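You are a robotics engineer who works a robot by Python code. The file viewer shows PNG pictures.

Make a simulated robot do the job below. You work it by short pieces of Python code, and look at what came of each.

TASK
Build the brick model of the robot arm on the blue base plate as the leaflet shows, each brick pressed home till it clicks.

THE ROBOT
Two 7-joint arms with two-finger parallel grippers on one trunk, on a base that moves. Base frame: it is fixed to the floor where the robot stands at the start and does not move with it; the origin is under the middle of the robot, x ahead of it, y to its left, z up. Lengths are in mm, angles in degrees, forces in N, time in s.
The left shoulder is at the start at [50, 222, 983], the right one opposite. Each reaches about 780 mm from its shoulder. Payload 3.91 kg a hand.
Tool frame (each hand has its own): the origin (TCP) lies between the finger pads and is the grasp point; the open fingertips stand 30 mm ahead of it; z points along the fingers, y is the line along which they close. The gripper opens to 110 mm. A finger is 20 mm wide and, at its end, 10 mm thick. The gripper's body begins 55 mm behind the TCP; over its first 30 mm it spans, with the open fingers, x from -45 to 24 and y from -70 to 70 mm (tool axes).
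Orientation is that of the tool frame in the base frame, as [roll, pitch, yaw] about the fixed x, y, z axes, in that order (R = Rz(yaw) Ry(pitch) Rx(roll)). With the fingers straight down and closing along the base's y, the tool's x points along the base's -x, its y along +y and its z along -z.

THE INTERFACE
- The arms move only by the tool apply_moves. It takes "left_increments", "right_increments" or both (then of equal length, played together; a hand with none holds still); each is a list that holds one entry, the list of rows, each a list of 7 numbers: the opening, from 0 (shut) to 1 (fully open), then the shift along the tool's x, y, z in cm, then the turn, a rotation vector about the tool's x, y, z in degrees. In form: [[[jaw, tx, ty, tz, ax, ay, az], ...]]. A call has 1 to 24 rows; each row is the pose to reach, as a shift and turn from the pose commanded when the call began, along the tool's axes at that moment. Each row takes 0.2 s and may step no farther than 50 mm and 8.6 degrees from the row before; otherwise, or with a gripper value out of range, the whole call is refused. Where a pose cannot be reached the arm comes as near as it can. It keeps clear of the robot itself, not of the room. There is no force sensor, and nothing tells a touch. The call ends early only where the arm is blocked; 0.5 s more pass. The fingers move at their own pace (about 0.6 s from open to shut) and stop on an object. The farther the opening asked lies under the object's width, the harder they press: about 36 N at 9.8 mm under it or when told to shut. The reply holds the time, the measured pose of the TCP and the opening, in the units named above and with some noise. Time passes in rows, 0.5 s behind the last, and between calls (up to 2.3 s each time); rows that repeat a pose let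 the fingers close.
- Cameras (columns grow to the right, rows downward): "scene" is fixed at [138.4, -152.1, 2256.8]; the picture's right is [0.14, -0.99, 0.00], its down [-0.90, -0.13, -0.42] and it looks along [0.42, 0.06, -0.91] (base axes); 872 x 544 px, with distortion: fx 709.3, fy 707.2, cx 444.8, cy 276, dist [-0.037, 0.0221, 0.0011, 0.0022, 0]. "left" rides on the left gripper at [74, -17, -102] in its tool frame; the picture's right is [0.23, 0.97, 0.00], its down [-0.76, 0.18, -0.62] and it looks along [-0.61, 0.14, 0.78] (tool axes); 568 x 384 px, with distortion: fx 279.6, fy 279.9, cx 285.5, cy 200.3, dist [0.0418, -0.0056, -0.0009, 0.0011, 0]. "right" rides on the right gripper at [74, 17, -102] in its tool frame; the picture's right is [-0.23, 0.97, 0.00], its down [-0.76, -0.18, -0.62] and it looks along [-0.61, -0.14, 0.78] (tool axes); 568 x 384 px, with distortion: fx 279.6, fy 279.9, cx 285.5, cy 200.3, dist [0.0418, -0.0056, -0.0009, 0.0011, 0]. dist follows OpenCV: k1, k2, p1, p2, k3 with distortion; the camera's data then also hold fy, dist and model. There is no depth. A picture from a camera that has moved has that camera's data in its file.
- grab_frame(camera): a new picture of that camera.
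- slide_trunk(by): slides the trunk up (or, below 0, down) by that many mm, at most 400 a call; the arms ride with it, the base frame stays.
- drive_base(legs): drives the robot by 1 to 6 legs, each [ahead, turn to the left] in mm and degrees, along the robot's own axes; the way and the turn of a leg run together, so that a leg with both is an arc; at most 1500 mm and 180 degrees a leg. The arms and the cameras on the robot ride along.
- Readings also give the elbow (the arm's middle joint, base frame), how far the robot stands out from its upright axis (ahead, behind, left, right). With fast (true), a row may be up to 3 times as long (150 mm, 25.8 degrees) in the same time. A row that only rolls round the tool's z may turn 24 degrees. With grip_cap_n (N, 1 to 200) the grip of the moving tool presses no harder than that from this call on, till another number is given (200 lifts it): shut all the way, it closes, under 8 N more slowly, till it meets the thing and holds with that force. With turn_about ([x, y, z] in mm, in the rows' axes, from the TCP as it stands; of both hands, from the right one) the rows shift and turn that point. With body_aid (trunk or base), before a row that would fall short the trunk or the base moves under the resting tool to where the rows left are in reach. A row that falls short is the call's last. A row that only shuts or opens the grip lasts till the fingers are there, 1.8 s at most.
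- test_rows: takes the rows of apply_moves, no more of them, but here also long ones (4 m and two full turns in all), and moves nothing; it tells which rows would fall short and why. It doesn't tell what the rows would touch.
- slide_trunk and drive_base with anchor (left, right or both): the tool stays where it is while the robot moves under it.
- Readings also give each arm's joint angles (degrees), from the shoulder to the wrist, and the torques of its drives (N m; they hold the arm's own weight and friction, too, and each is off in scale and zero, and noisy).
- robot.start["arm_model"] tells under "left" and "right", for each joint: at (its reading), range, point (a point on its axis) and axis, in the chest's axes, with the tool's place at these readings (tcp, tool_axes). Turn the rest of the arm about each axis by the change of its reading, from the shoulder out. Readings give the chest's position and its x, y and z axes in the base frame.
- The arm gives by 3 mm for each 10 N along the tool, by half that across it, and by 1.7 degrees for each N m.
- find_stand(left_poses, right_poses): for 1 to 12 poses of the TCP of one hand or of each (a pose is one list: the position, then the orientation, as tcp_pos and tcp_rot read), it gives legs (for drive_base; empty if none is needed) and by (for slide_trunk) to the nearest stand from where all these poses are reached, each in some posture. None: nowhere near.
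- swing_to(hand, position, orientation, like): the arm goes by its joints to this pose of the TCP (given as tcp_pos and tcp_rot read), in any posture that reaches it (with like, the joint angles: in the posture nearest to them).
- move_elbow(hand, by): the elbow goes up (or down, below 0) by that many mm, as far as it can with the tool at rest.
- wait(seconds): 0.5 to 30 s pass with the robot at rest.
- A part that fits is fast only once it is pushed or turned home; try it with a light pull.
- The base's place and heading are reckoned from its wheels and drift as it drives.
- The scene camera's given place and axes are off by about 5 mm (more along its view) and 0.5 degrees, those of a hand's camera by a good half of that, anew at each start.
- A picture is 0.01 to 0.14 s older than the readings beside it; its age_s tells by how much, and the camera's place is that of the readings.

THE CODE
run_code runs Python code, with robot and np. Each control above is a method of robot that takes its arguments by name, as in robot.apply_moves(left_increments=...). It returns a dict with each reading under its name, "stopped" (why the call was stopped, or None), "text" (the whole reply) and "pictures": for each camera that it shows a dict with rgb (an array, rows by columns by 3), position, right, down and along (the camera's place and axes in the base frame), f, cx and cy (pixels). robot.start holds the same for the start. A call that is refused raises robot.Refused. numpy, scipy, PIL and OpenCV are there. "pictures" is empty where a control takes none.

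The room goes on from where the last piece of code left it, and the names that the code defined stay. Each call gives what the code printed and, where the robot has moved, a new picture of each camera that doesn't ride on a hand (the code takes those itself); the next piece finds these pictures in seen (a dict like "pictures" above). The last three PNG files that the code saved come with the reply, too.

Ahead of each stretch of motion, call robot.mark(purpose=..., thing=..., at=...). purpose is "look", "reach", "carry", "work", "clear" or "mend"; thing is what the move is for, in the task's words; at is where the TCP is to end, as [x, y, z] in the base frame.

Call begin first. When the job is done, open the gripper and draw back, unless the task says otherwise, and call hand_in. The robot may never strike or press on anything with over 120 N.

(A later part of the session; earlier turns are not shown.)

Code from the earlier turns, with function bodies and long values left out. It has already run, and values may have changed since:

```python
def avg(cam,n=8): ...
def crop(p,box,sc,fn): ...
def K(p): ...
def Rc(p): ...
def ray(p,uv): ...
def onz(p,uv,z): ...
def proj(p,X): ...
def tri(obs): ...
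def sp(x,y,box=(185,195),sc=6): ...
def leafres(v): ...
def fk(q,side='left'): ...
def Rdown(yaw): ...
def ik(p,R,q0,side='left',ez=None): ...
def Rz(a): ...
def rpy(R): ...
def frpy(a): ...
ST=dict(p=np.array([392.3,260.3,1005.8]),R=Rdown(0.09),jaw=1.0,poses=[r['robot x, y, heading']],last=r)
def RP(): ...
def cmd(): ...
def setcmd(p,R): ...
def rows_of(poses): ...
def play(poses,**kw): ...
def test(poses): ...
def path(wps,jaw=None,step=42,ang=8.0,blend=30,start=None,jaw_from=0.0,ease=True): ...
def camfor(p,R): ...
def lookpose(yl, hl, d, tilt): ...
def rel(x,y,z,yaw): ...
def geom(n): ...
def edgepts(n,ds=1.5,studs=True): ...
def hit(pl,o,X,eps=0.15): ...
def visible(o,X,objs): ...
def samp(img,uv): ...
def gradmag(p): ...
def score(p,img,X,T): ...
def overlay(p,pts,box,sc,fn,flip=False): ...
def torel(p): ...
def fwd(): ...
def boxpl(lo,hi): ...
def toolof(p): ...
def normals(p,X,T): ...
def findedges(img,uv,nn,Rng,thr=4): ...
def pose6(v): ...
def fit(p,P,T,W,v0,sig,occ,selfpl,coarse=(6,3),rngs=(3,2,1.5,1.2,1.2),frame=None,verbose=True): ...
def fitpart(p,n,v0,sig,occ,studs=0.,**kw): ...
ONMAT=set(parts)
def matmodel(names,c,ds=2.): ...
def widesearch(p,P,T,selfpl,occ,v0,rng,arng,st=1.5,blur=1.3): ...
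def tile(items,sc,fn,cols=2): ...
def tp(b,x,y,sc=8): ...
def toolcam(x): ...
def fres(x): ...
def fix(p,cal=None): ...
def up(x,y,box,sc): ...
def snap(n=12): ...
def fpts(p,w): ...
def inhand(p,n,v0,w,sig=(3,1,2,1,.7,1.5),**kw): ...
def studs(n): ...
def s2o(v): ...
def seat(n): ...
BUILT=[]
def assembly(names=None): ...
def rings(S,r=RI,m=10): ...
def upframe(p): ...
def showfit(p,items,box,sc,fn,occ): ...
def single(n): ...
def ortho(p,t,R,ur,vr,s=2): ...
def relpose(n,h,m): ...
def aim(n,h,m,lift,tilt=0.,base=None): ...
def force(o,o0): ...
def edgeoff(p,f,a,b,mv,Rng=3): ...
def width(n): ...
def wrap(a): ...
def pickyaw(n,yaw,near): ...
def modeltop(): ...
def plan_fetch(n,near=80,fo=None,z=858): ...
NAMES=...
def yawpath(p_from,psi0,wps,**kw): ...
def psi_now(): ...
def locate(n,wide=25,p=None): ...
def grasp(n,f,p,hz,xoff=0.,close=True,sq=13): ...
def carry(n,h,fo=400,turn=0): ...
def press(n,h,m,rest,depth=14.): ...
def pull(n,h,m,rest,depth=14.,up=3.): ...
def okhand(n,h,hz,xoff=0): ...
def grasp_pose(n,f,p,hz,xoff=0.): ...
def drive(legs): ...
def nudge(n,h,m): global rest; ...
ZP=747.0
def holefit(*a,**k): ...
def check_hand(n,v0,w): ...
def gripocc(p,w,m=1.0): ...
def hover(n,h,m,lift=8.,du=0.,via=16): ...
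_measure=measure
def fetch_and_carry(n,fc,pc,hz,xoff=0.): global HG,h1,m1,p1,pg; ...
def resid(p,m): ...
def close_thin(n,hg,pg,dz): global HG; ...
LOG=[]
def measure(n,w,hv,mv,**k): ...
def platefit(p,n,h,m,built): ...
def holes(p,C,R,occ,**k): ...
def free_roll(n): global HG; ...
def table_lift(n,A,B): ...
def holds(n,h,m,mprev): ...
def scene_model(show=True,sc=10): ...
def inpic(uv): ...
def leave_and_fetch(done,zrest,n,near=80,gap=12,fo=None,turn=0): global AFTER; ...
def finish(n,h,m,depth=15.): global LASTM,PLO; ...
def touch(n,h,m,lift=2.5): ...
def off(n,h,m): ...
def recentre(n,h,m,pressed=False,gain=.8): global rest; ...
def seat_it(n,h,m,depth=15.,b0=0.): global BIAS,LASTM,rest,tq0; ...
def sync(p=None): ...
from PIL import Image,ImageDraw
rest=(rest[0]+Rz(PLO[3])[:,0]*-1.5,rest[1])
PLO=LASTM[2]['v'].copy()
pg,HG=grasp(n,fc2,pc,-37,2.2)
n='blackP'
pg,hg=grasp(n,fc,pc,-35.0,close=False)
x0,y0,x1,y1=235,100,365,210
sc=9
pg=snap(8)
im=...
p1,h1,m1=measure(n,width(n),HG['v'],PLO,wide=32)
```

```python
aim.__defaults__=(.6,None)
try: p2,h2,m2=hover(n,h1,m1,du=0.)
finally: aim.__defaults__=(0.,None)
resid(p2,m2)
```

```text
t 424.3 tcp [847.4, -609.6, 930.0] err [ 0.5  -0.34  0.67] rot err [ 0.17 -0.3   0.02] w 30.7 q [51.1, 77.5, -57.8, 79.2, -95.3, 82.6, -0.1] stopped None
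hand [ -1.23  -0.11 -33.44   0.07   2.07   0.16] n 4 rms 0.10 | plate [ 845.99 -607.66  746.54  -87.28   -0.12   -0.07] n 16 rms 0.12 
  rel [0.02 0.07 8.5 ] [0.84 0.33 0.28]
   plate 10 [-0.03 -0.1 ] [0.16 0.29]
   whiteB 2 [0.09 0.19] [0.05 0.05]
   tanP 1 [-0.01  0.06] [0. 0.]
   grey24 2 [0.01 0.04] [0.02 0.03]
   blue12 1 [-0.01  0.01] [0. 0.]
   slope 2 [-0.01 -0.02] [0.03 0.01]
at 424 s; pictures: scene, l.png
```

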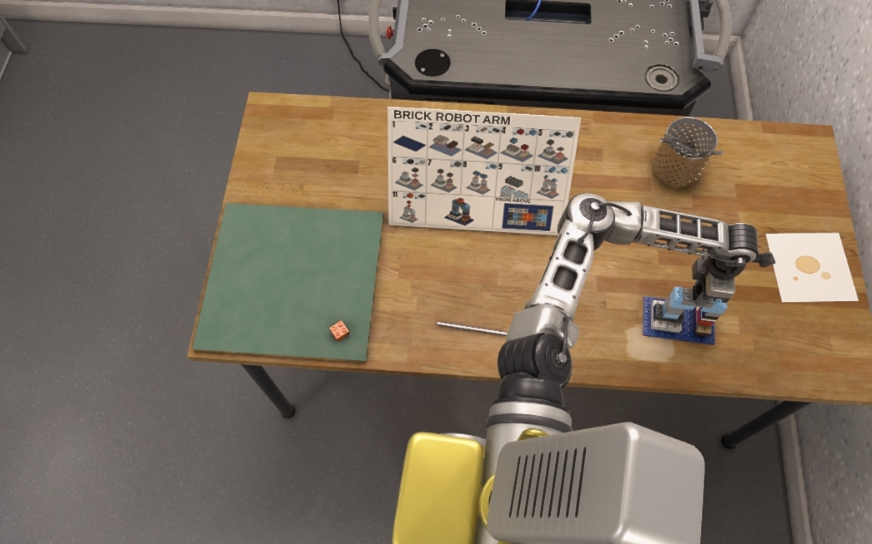

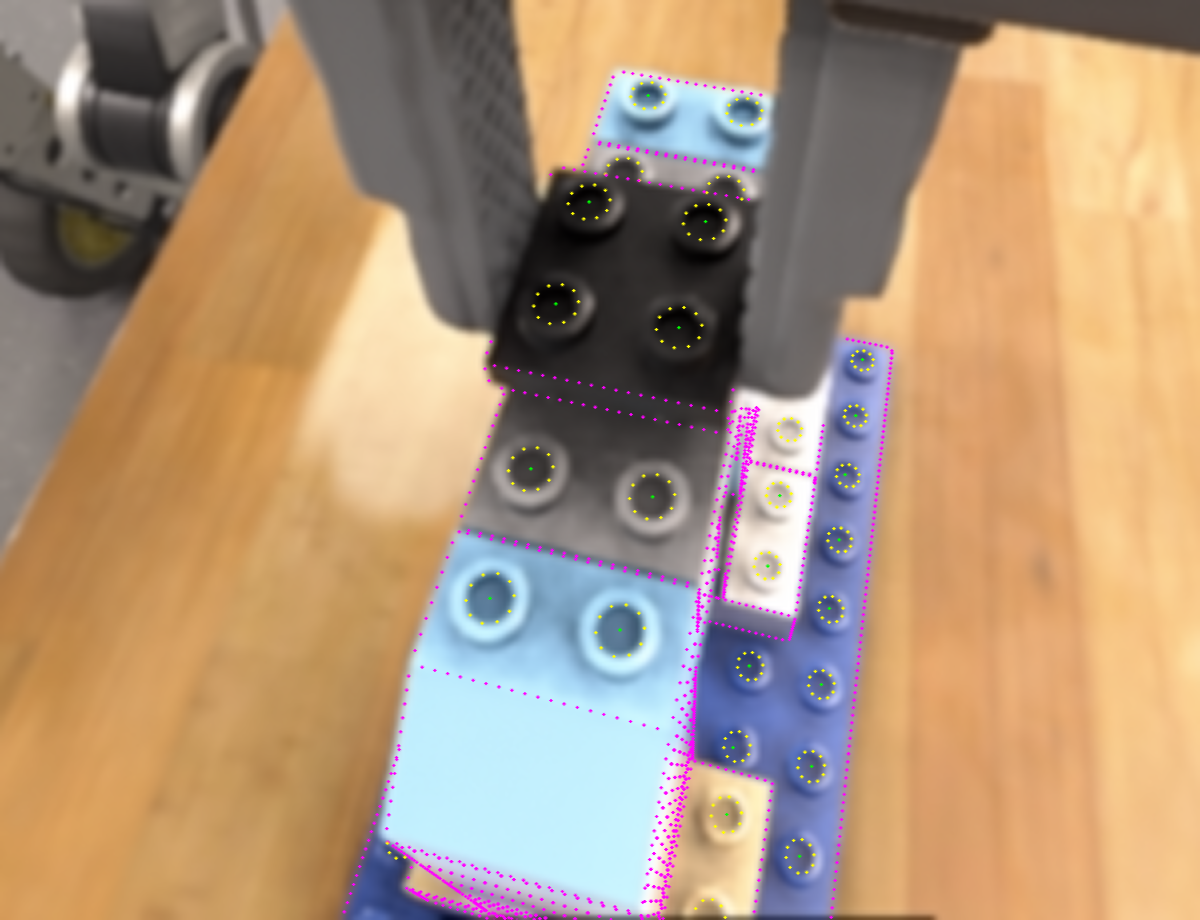

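```python
ok=seat_it(n,h2,m2,depth=15.,b0=0.)
```

```text
t 425.2 tcp [846.5, -608.4, 923.8] err [-0.56  0.94  1.17] rot err [-0.07 -0.13  0.1 ] w 30.7 q [50.2, 77.5, -58.0, 78.8, -94.6, 81.2, -0.9] stopped None
hand [ -1.18  -0.18 -33.36   0.23   1.66   0.19] n 4 rms 0.10 | plate [ 845.44 -608.45  748.38  -87.38   -0.14   -0.06] n 18 rms 0.17 
  rel [-0.53 -0.28  2.44] [-0.04 -0.02  0.14]
t 426.1 tcp [847.2, -608.7, 921.1] err [-0.59 -2.93 15.27] rot err [-0.86 -0.36  0.2 ] w 30.7 q [49.3, 77.6, -58.0, 78.6, -94.6, 79.6, -1.1] stopped None
hand [ -1.19  -0.18 -33.37   0.17   1.74   0.18] n 4 rms 0.13 | plate [ 846.2  -608.24  747.34  -87.36   -0.21   -0.17] n 18 rms 0.18 
  rel [-0.43 -0.17 -0.15] [ 0.23 -0.83  0.21]
  force [ -0.88   1.65 -27.61] wrist [-0.36  0.33]
t 427.2 tcp [847.2, -608.1, 924.2] err [ 0.14  1.31 -0.43] rot err [ 0.03 -0.02  0.1 ] w 30.7 q [50.0, 77.7, -57.7, 79.0, -94.6, 81.4, -0.9] stopped None
hand [ -1.19  -0.18 -33.36   0.22   1.65   0.2 ] n 4 rms 0.11 | plate [ 844.16 -607.39  750.1   -87.37   -0.67   -0.03] n 20 rms 0.20 
  rel [-0.49 -0.16 -0.15] [ 0.45 -0.02  0.13]
pull: gap -0.15 (pressed -0.15), model lifted 3.6 (fit 0.12) HOLDS
travel under the press 2.59
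at 427 s; pictures: scene, pressed.png, l.png
```

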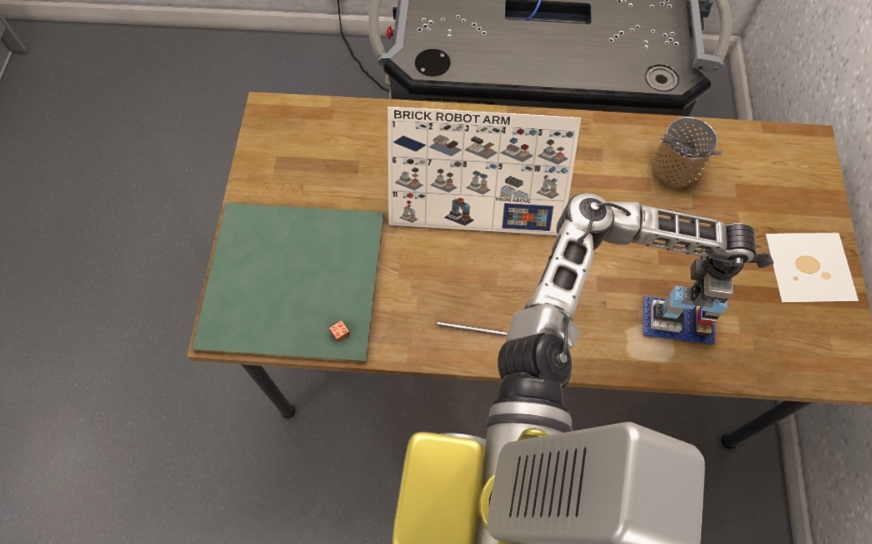

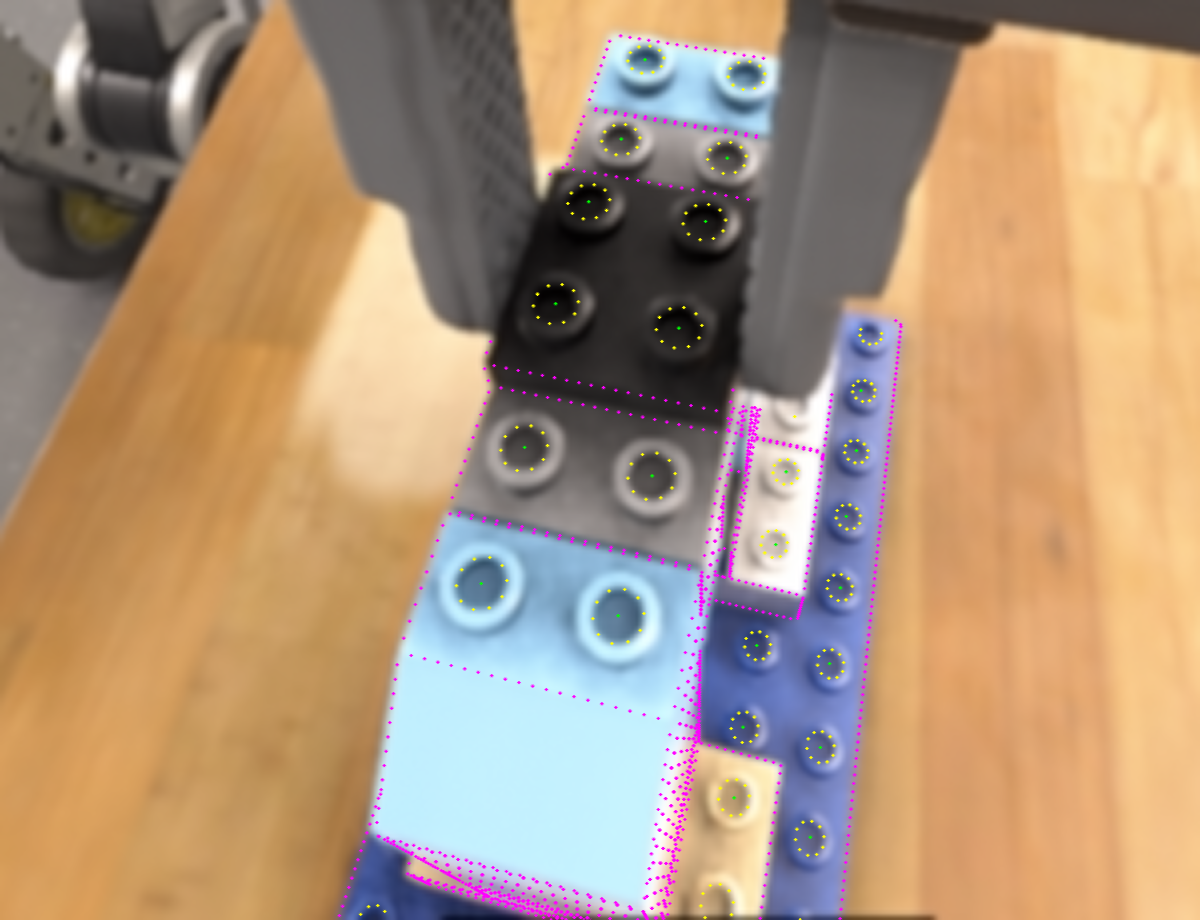

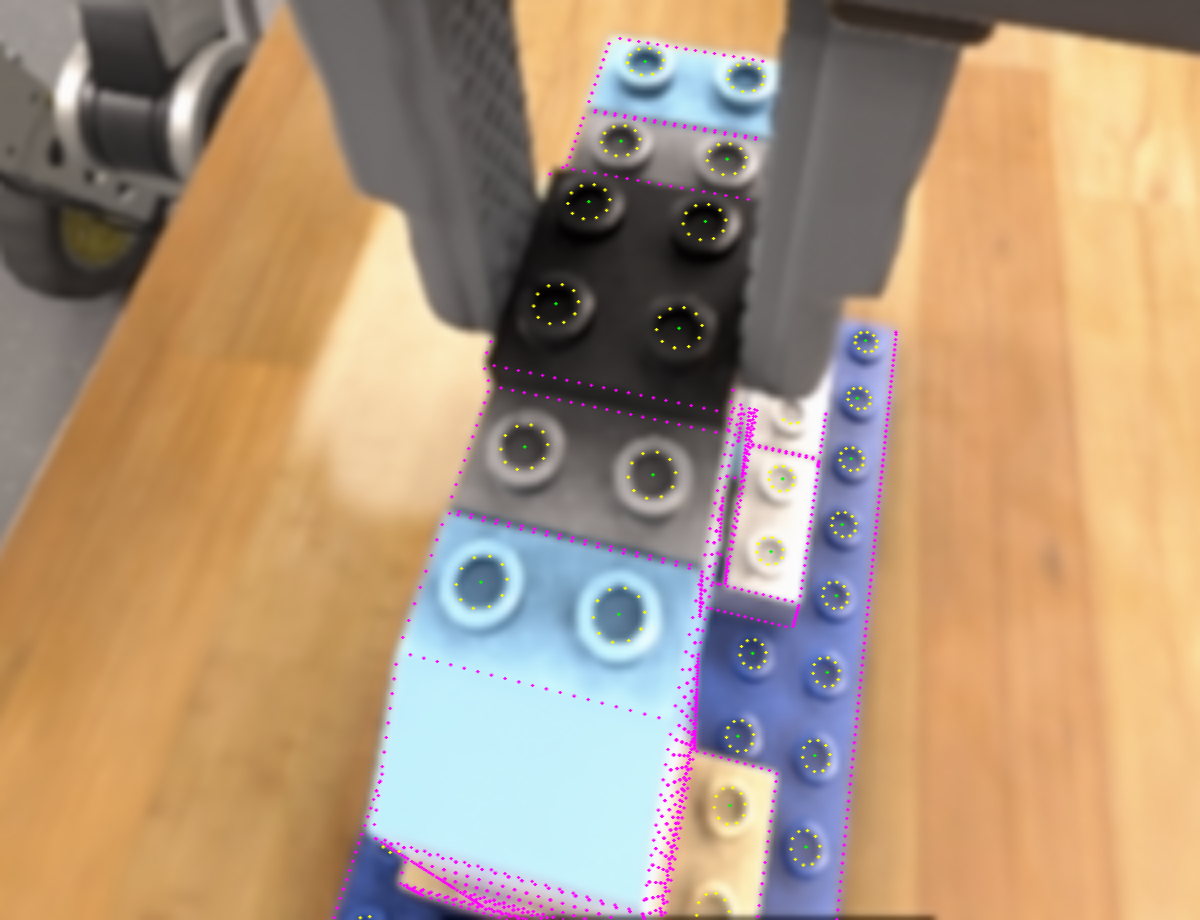

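```python
_measure.__defaults__=((20,20,3,5,.15,.15),(3,1,.5,.5,.15,.3),None,0)
leave_and_fetch('blackP',rest[0][2],'orange',near=80,gap=12); n='orange'; pc,fc,fe=locate(n,wide=35)
```

```text
fetch orange drive -590 rel [250.22 383.61 858.  ] psi 46.1 rows 10
t 428.8 tcp [846.9, -608.6, 948.0] err [-0.16  0.81  1.17] rot err [ 0.03 -0.12  0.1 ] w 53.6 q [52.0, 78.6, -56.3, 80.2, -94.4, 84.7, -0.5] stopped None
released: plate [ 845.75 -609.79  745.6   -87.28   -0.24   -0.11] 24 0.18 moved [ 1.59 -2.4 ]
   plate 9 [-0.02 -0.12] [0.11 0.38]
   whiteA 2 [ 0.  -0.1] [0.08 0.06]
   whiteB 2 [-0.07  0.1 ] [0.11 0.07]
   tanP 1 [0.05 0.06] [0. 0.]
   grey24 4 [0.06 0.09] [0.05 0.05]
   blue12 2 [0.07 0.07] [0.03 0.05]
   slope 2 [ 0.02 -0.09] [0.02 0.02]
   blackP 4 [-0.24 -0.12] [0.09 0.04]
t 431.4 tcp [699.5, -460.1, 856.3] err [-0.86  1.56 -1.7 ] rot err [-0.07 -0.07 -0.16] w 43.6 q [34.1, 94.7, -73.0, 126.3, -112.2, 57.0, -7.6] stopped None
t 434.6 base [279.3, 357.6, -87.2] tcp [673.6, 127.3, 856.4] [-179.7, -0.1, -133.8] stopped None
shift [-3.5  7. ] turn 1.0 | edges [670.7  135.42 759.13 -43.18] rms 0.47 n 211
holes [670.7  135.33 758.99 -43.69] n 4 rms 0.05 sd [0.15 0.32 0.75 0.28]
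tool [674.67 126.54 856.27] cmd [674.13 126.92 856.33]
at 435 s; pictures: scene, after.png, l.png
```

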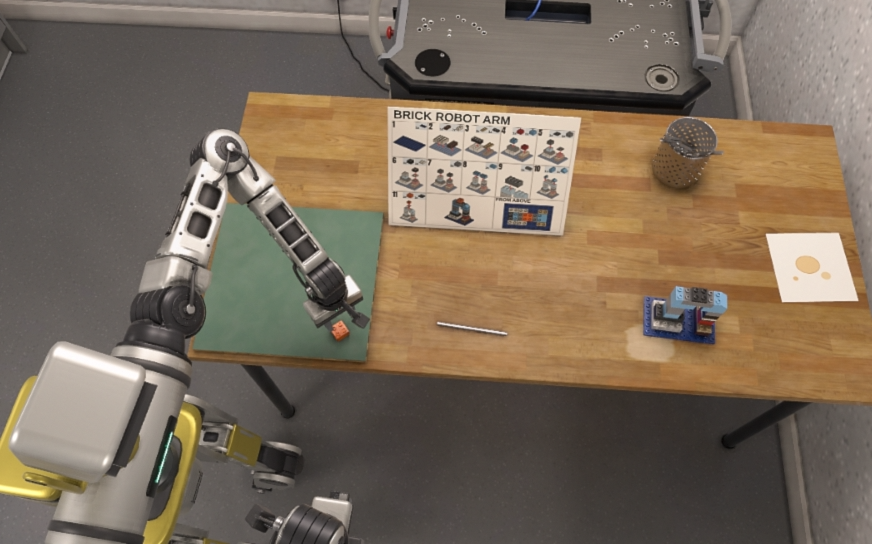

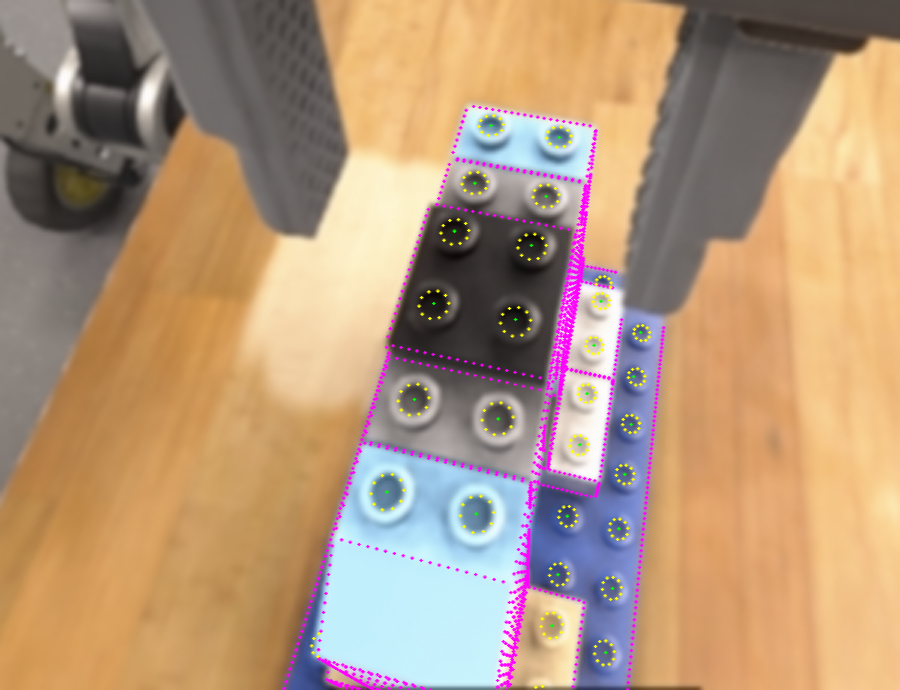

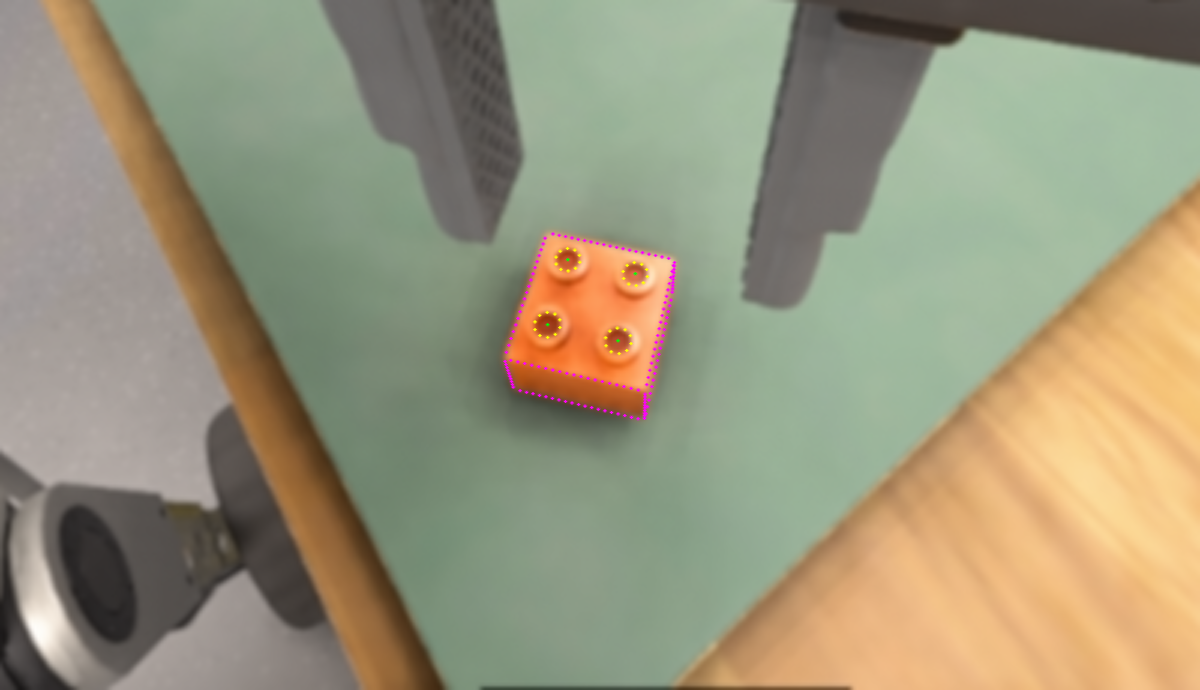

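```python
fetch_and_carry(n,fc,pc,-37.5,xoff=0.)
```

```text
t 436.3 tcp [667.5, 133.4, 798.8] err [-2.67 -2.31  2.24] rot err [-0.14 -0.14 -0.13] w 30.8 q [29.1, 87.5, -77.0, 119.9, -121.2, 51.4, -3.2] stopped None
in hand: edges [ -1.87   0.01 -37.38   0.26  -0.02  -0.02] holes [ -1.96  -0.14 -37.95   0.04   0.     0.02] n 4 rms 0.06 part z 760.8
carry orange drive 594 rel [400.   522.26 967.15] rows 8
t 438.4 tcp [817.8, -17.8, 966.9] err [-0.07  0.7  -0.25] rot err [ 0.1   0.1  -0.02] w 30.3 q [51.3, 79.5, -52.5, 83.2, -96.2, 88.6, 1.4] stopped None
t 442.0 base [299.1, -228.0, -87.4] tcp [841.0, -604.6, 967.4] [179.8, 0.1, -87.5] stopped None
hand [ -2.1   -0.14 -38.11  -0.07   0.02   0.13] n 4 rms 0.07 | plate [ 847.67 -605.33  747.97  -86.68   -0.09   -0.03] n 20 rms 0.19 
  rel [-3.79 -5.55 34.55] [-0.03  0.3  -0.95]
at 442 s; pictures: scene, h.png, l.png
```

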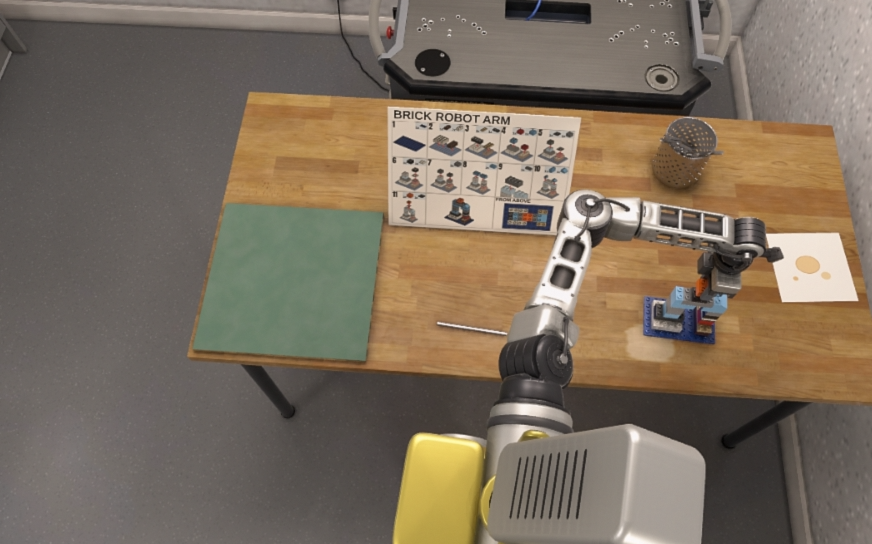

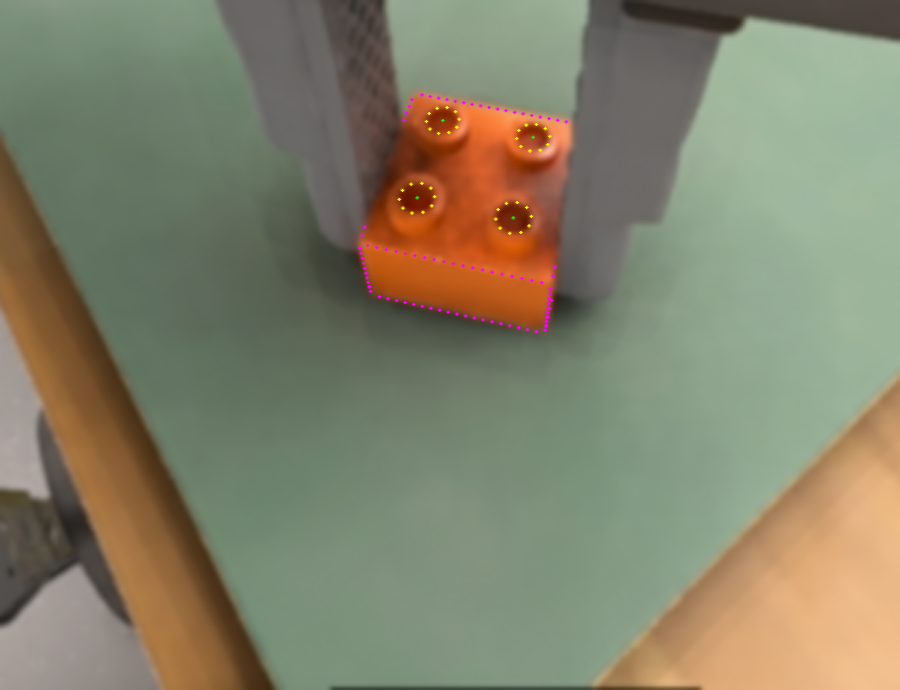

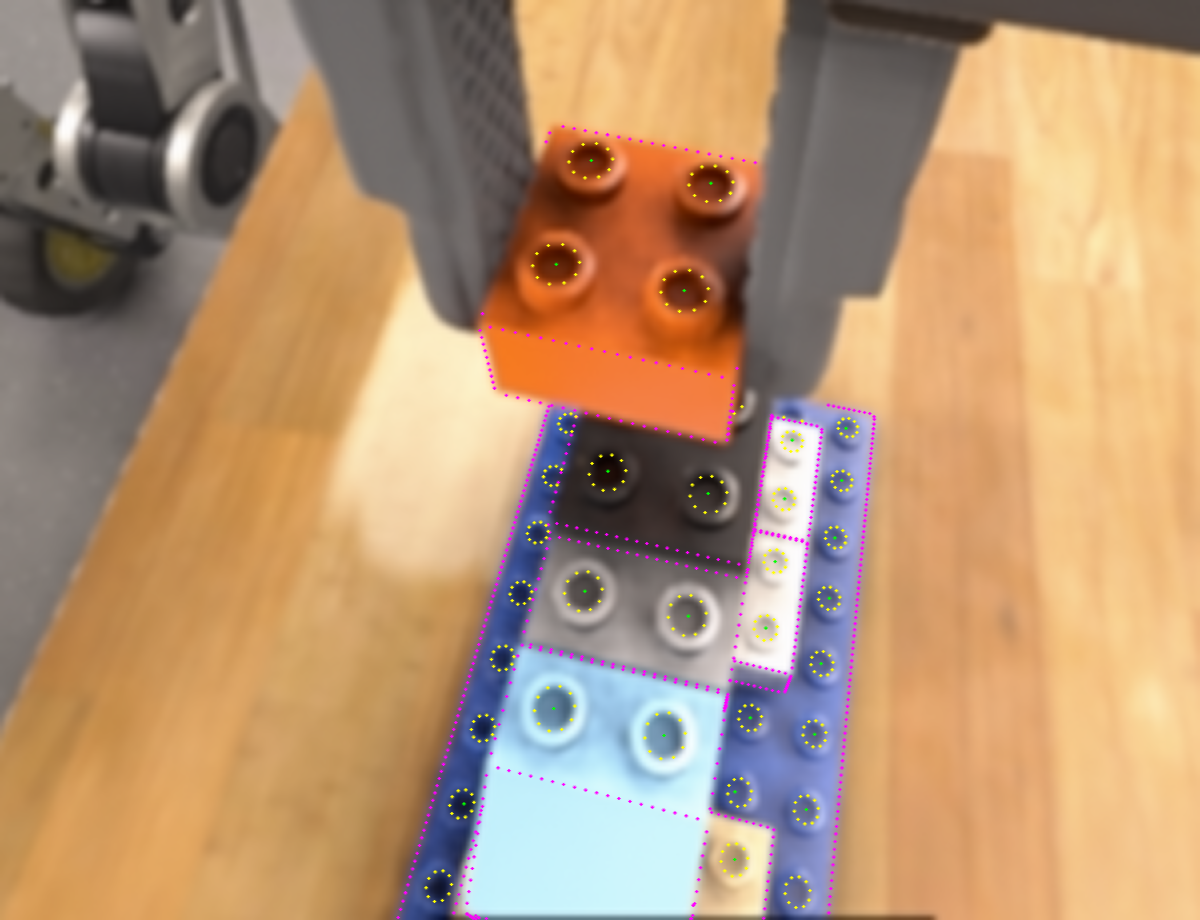

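```python
resid(p1,m1); p2,h2,m2=hover(n,h1,m1,du=0.,lift=8.5); resid(p2,m2)
tq0=np.array(ST['last']['left_joint torques']);BIAS=np.array([0.,0.])
LASTM=touch(n,h2,m2,lift=2.3);rest=(cmd()[0]-[0,0,2.3],cmd()[1])
```

```text
plate 10 [ 0.05 -0.05] [0.12 0.4 ]
   whiteA 2 [-0.26  0.06] [0.12 0.09]
   whiteB 2 [0.07 0.02] [0.04 0.  ]
   tanP 1 [-0.08  0.06] [0. 0.]
   grey24 2 [0.02 0.2 ] [0.07 0.02]
   slope 2 [ 0.03 -0.13] [0.02 0.01]
   blackP 2 [-0.15 -0.03] [0.05 0.04]
t 442.9 tcp [849.0, -608.0, 941.5] err [ 1.44 -0.26 -0.07] rot err [-0.12  0.02 -0.12] w 30.3 q [49.3, 77.5, -53.6, 79.7, -97.1, 85.2, 0.4] stopped None
hand [ -2.06  -0.14 -38.09  -0.1    0.02   0.1 ] n 4 rms 0.06 | plate [ 847.35 -605.32  747.29  -86.84   -0.28   -0.01] n 14 rms 0.18 
  rel [1.09 0.68 9.01] [-0.04  0.26  0.13]
   plate 9 [ 0.08 -0.3 ] [0.19 0.29]
   whiteA 1 [-0.16 -0.06] [0. 0.]
   whiteB 2 [-0.01  0.22] [0.1 0. ]
   tanP 1 [-0.06  0.08] [0. 0.]
   grey24 2 [-0.04  0.18] [0.04 0.03]
   slope 2 [ 0.01 -0.07] [0.03 0.02]
t 443.7 tcp [847.8, -606.5, 936.3] err [1.   0.31 1.44] rot err [-0.09 -0.06  0.01] w 30.3 q [48.5, 77.7, -53.8, 80.1, -97.0, 84.1, 0.6] stopped None
hand [ -2.12  -0.15 -38.18  -0.11   0.02   0.1 ] n 4 rms 0.07 | plate [ 847.24 -603.91  746.13  -86.88   -0.21    0.13] n 16 rms 0.19 
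  rel [-0.33 -0.11  3.77] [0.06 0.15 0.05]
at 444 s; pictures: scene, l.png
```

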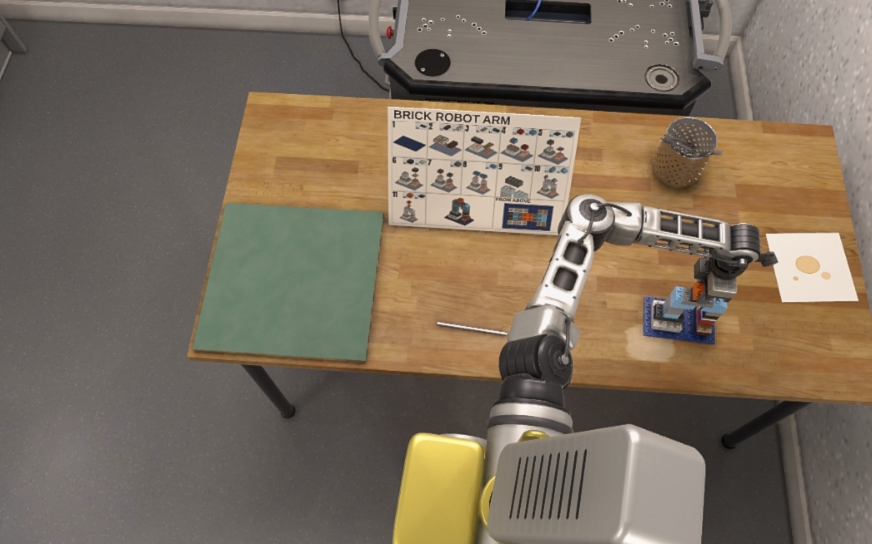

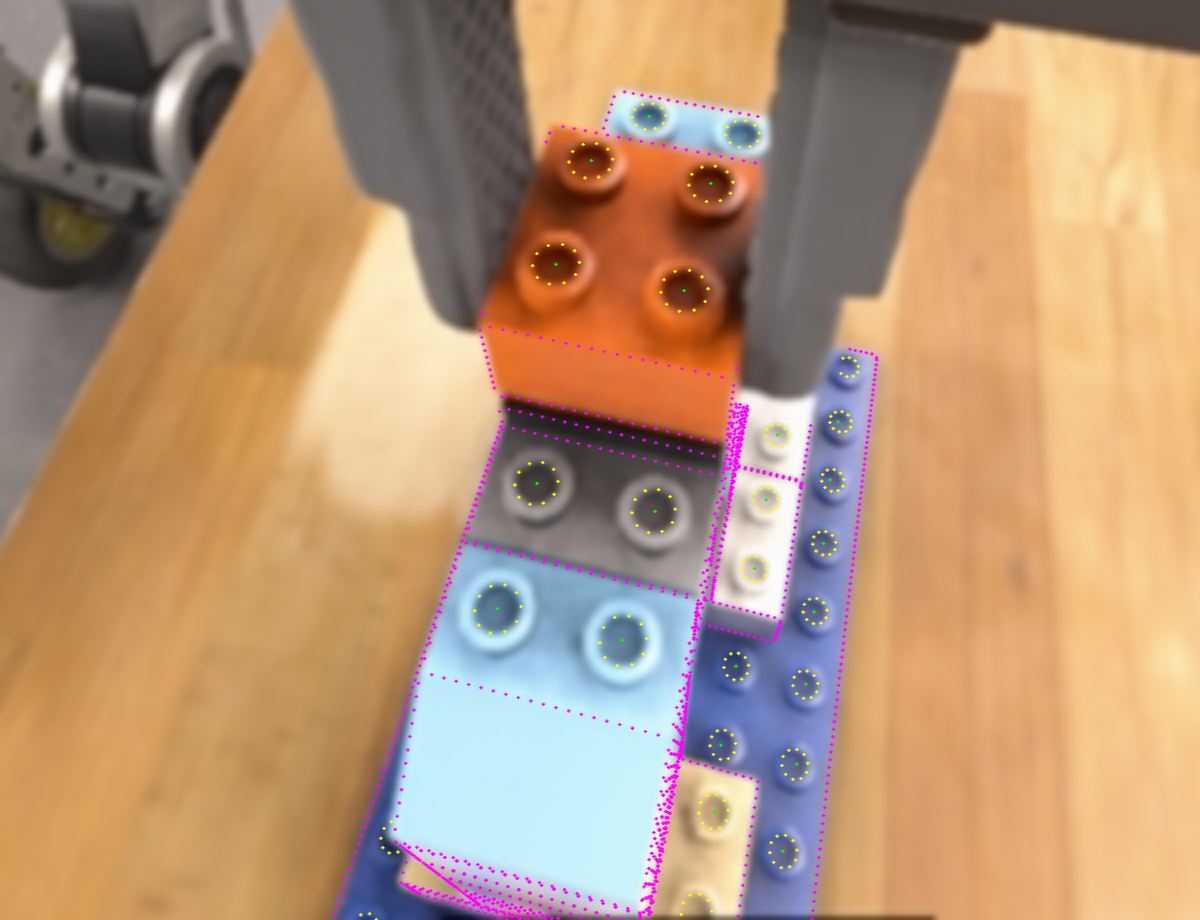

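```python
z0=relpose(n,*LASTM[1:])[0][2]
ok=finish(n,*LASTM[1:],depth=17.);print(ok,'travel %.2f'%(z0-relpose(n,*LOG[-2][3:])[0][2]))
```

```text
t 444.6 tcp [848.1, -606.0, 932.3] err [ 0.46 -3.25 16.74] rot err [-0.6   0.12  0.01] w 30.3 q [47.5, 77.8, -53.8, 79.6, -96.5, 82.4, 0.1] stopped None
hand [ -2.11  -0.17 -38.18  -0.1    0.01   0.09] n 4 rms 0.06 | plate [ 847.8  -605.19  747.78  -86.82   -0.11   -0.07] n 16 rms 0.13 
  rel [-0.21  0.09 -0.02] [-0.32 -0.53  0.12]
  force [ -4.22  -0.02 -29.69] wrist [-0.05  0.72]
t 445.6 tcp [847.1, -606.9, 935.6] err [ 0.3  -0.02 -0.76] rot err [0.2  0.06 0.01] w 30.3 q [48.4, 77.7, -53.6, 80.2, -97.1, 84.3, 0.8] stopped None
hand [ -2.07  -0.14 -38.16  -0.12   0.02   0.07] n 4 rms 0.05 | plate [ 846.18 -605.17  751.17  -86.78   -0.08    0.12] n 15 rms 0.14 
  rel [-0.23  0.13 -0.12] [-0.14  0.12 -0.07]
pull: gap -0.12 (pressed -0.02), model lifted 3.7 (fit 0.14) HOLDS
True travel 3.79
at 446 s; pictures: scene, pressed.png, l.png
```

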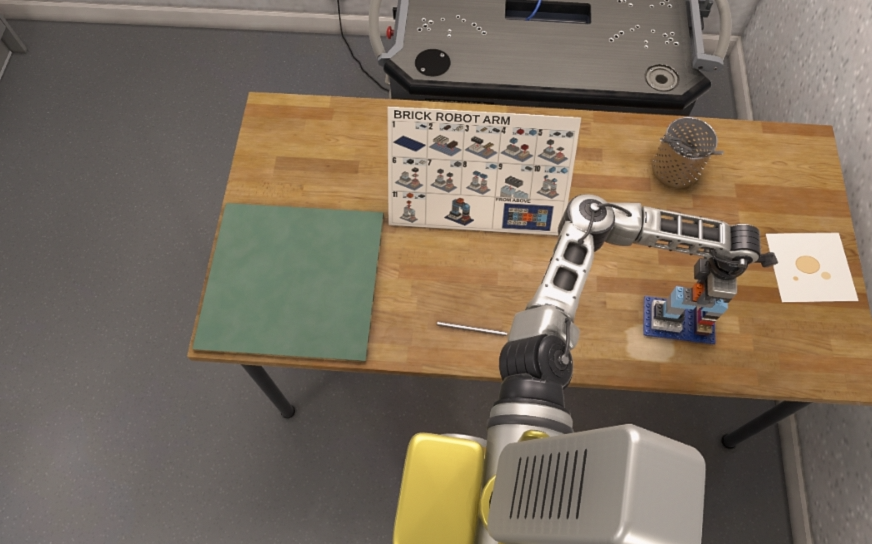

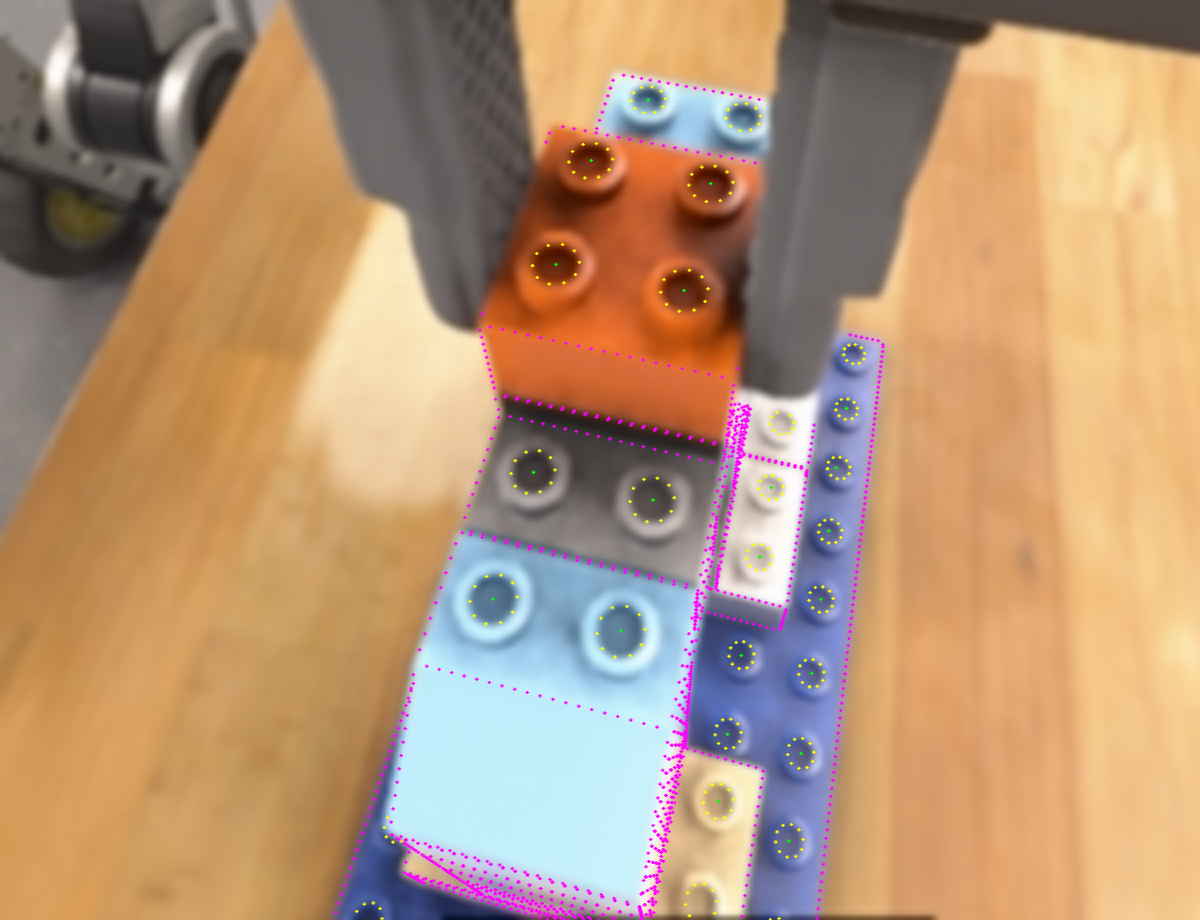

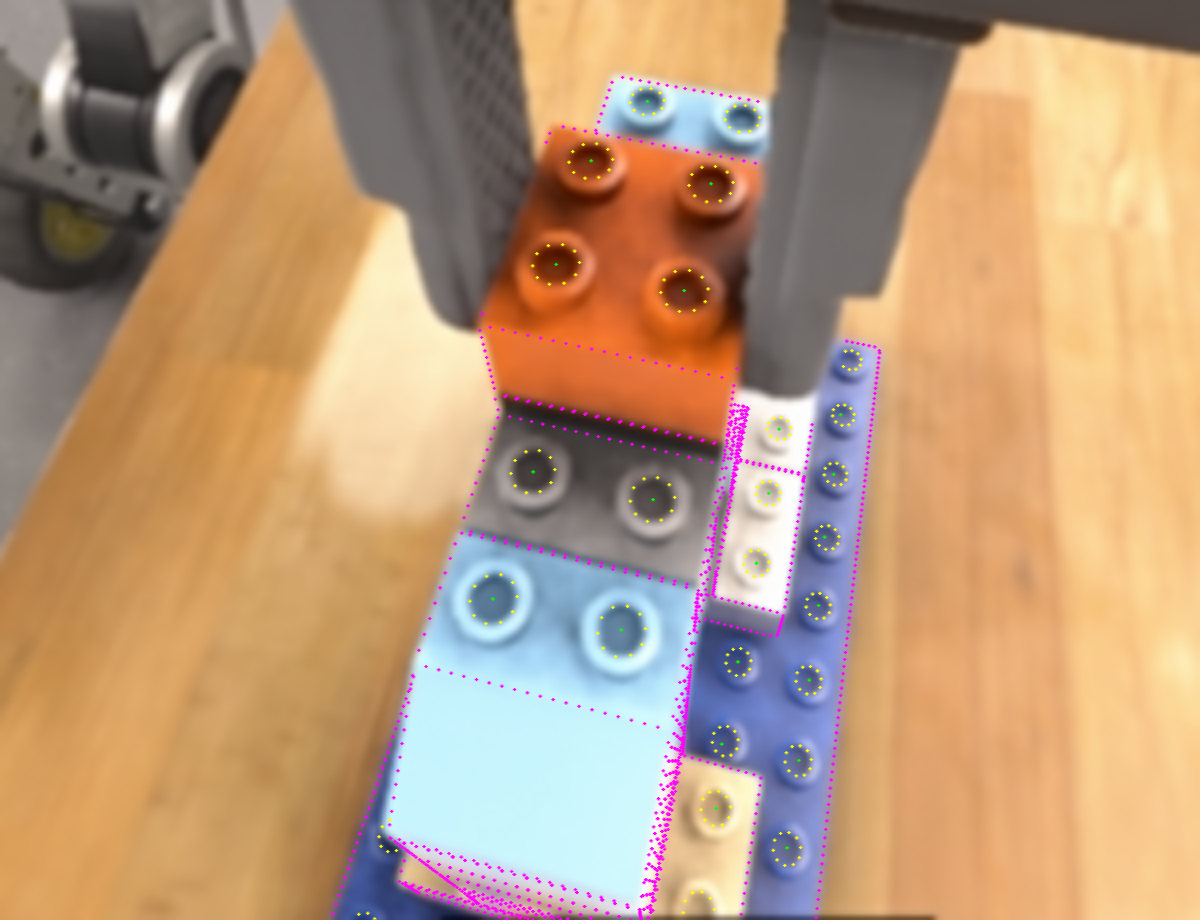

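```python
p,R=cmd();p=p.copy();p[2]=rest[0][2];jo=(width(n)+22)/110;j=ST['jaw']
BUILT.append(n);ONMAT.discard(n)
st=p+[0,0,28];left_=Rz(RP()[2])[:,1]
end=st+[0,0,90]-110*left_+30*fwd()
ST['jaw']=jo;ps=path([(st+[0,0,40],R),(end,R)],jaw=1.,start=(st,R),jaw_from=.25,blend=18,step=35);ST['jaw']=j
first=[(p+[0,0,.5],R,j),(p,R,j),(p,R,jo),(p+[0,0,8],R,jo),(st,R,jo)]
t=robot.test_rows(left_increments=[rows_of(first+ps)]);print(t['text'][:200])
assert 'every row' in t['text']
robot.mark(purpose='clear',thing=NAMES[n],at=end.round().tolist())
play(first)
AFTER=snap(8);P,T,S,oc,own=assembly();occ=gripocc(AFTER,jo*110);Pr,Tr=rings(S)
v=widesearch(AFTER,np.vstack([P,Pr]),np.vstack([T,Tr]),oc,occ,[PLO[0],PLO[1],ZP,PLO[3],0,0],8,2,st=1,blur=.8)
m=holefit(AFTER,S,v,(20,20,3,5,.3,.3),occ,oc,its=3);print('released: plate',m['v'],m['n'],'%.2f'%m['rms']);resid(AFTER,m)
showfit(AFTER,[(P,S,oc,m)],(150,0,450,230),3,'after.png',occ);LOG.append((None,list(BUILT),AFTER,None,m));PLO[:]=m['v'];MA=m
```

```text
every row is in reach
t 447.3 tcp [848.7, -607.0, 962.2] err [ 1.9  -0.11  1.64] rot err [0.1  0.06 0.01] w 53.5 q [50.6, 78.6, -52.1, 81.2, -96.7, 88.0, 0.9] stopped None
released: plate [ 845.62 -605.37  746.99  -86.72   -0.15    0.04] 24 0.19
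   plate 9 [-0.02 -0.16] [0.07 0.25]
   whiteA 2 [-0.12  0.17] [0.13 0.05]
   whiteB 2 [-0.   0.3] [0.1  0.11]
   tanP 1 [0.1  0.15] [0. 0.]
   grey24 2 [ 0.04 -0.03] [0.01 0.03]
   blue12 2 [ 0.03 -0.11] [0. 0.]
   slope 2 [-0.03 -0.19] [0.05 0.02]
   orange 4 [-0.02  0.14] [0.07 0.04]
at 447 s; pictures: scene, after.png
```

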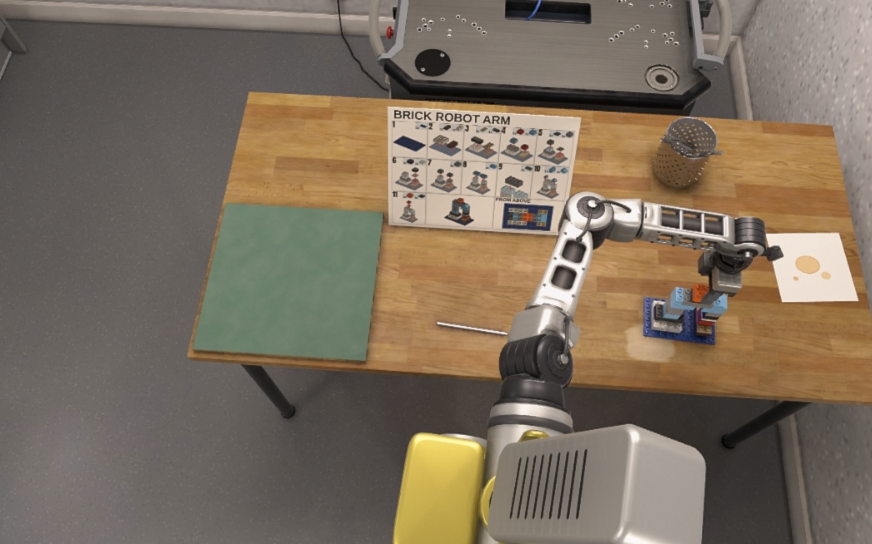

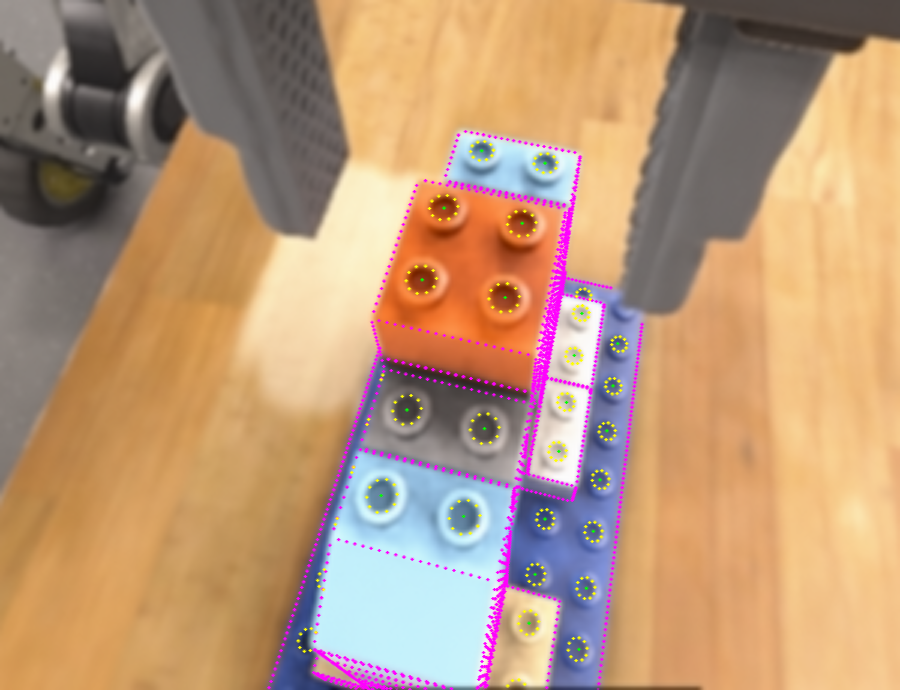

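```python
end=st+[0,0,55]-160*left_+35*fwd()
ps=path([(st+[0,0,38],R),(end,R)],jaw=1.,jaw_from=.25,blend=16,step=35)
t=robot.test_rows(left_increments=[rows_of(ps)]);print(t['text'][:200]);assert 'every row' in t['text']
robot.mark(purpose='clear',thing=NAMES[n],at=end.round().tolist())
play(ps)
FIN=snap(12);occ=gripocc(FIN,110)
v=widesearch(FIN,np.vstack([P,Pr]),np.vstack([T,Tr]),oc,occ,[PLO[0],PLO[1],ZP,PLO[3],0,0],8,2,st=1,blur=.8);print(v)
t_,R_=pose6(v);uv=proj(FIN,P@R_.T+t_);lo=np.maximum(uv.min(0)-12,0).astype(int);hi=(uv.max(0)+12).astype(int);print(lo,hi)
im=Image.fromarray(np.clip((FIN['rgb'][lo[1]:hi[1],lo[0]:hi[0]]/255.)**.8*265,0,255).astype(np.uint8));im=im.resize((im.width*7,im.height*7),Image.BICUBIC).rotate(90,expand=True);im.save('o.png')
```

```text
every row is in reach
t 449.2 tcp [690.7, -649.9, 1015.3] err [ 2.14 -0.79 -0.26] rot err [ 0.    0.05 -0.09] w 109.7 q [60.0, 64.2, -50.2, 97.9, -101.0, 103.6, 28.6] stopped None
[ 846.62 -604.37  747.    -86.72    0.      0.  ]
[20  0] [205 158]
at 449 s; pictures: scene, o.png
```

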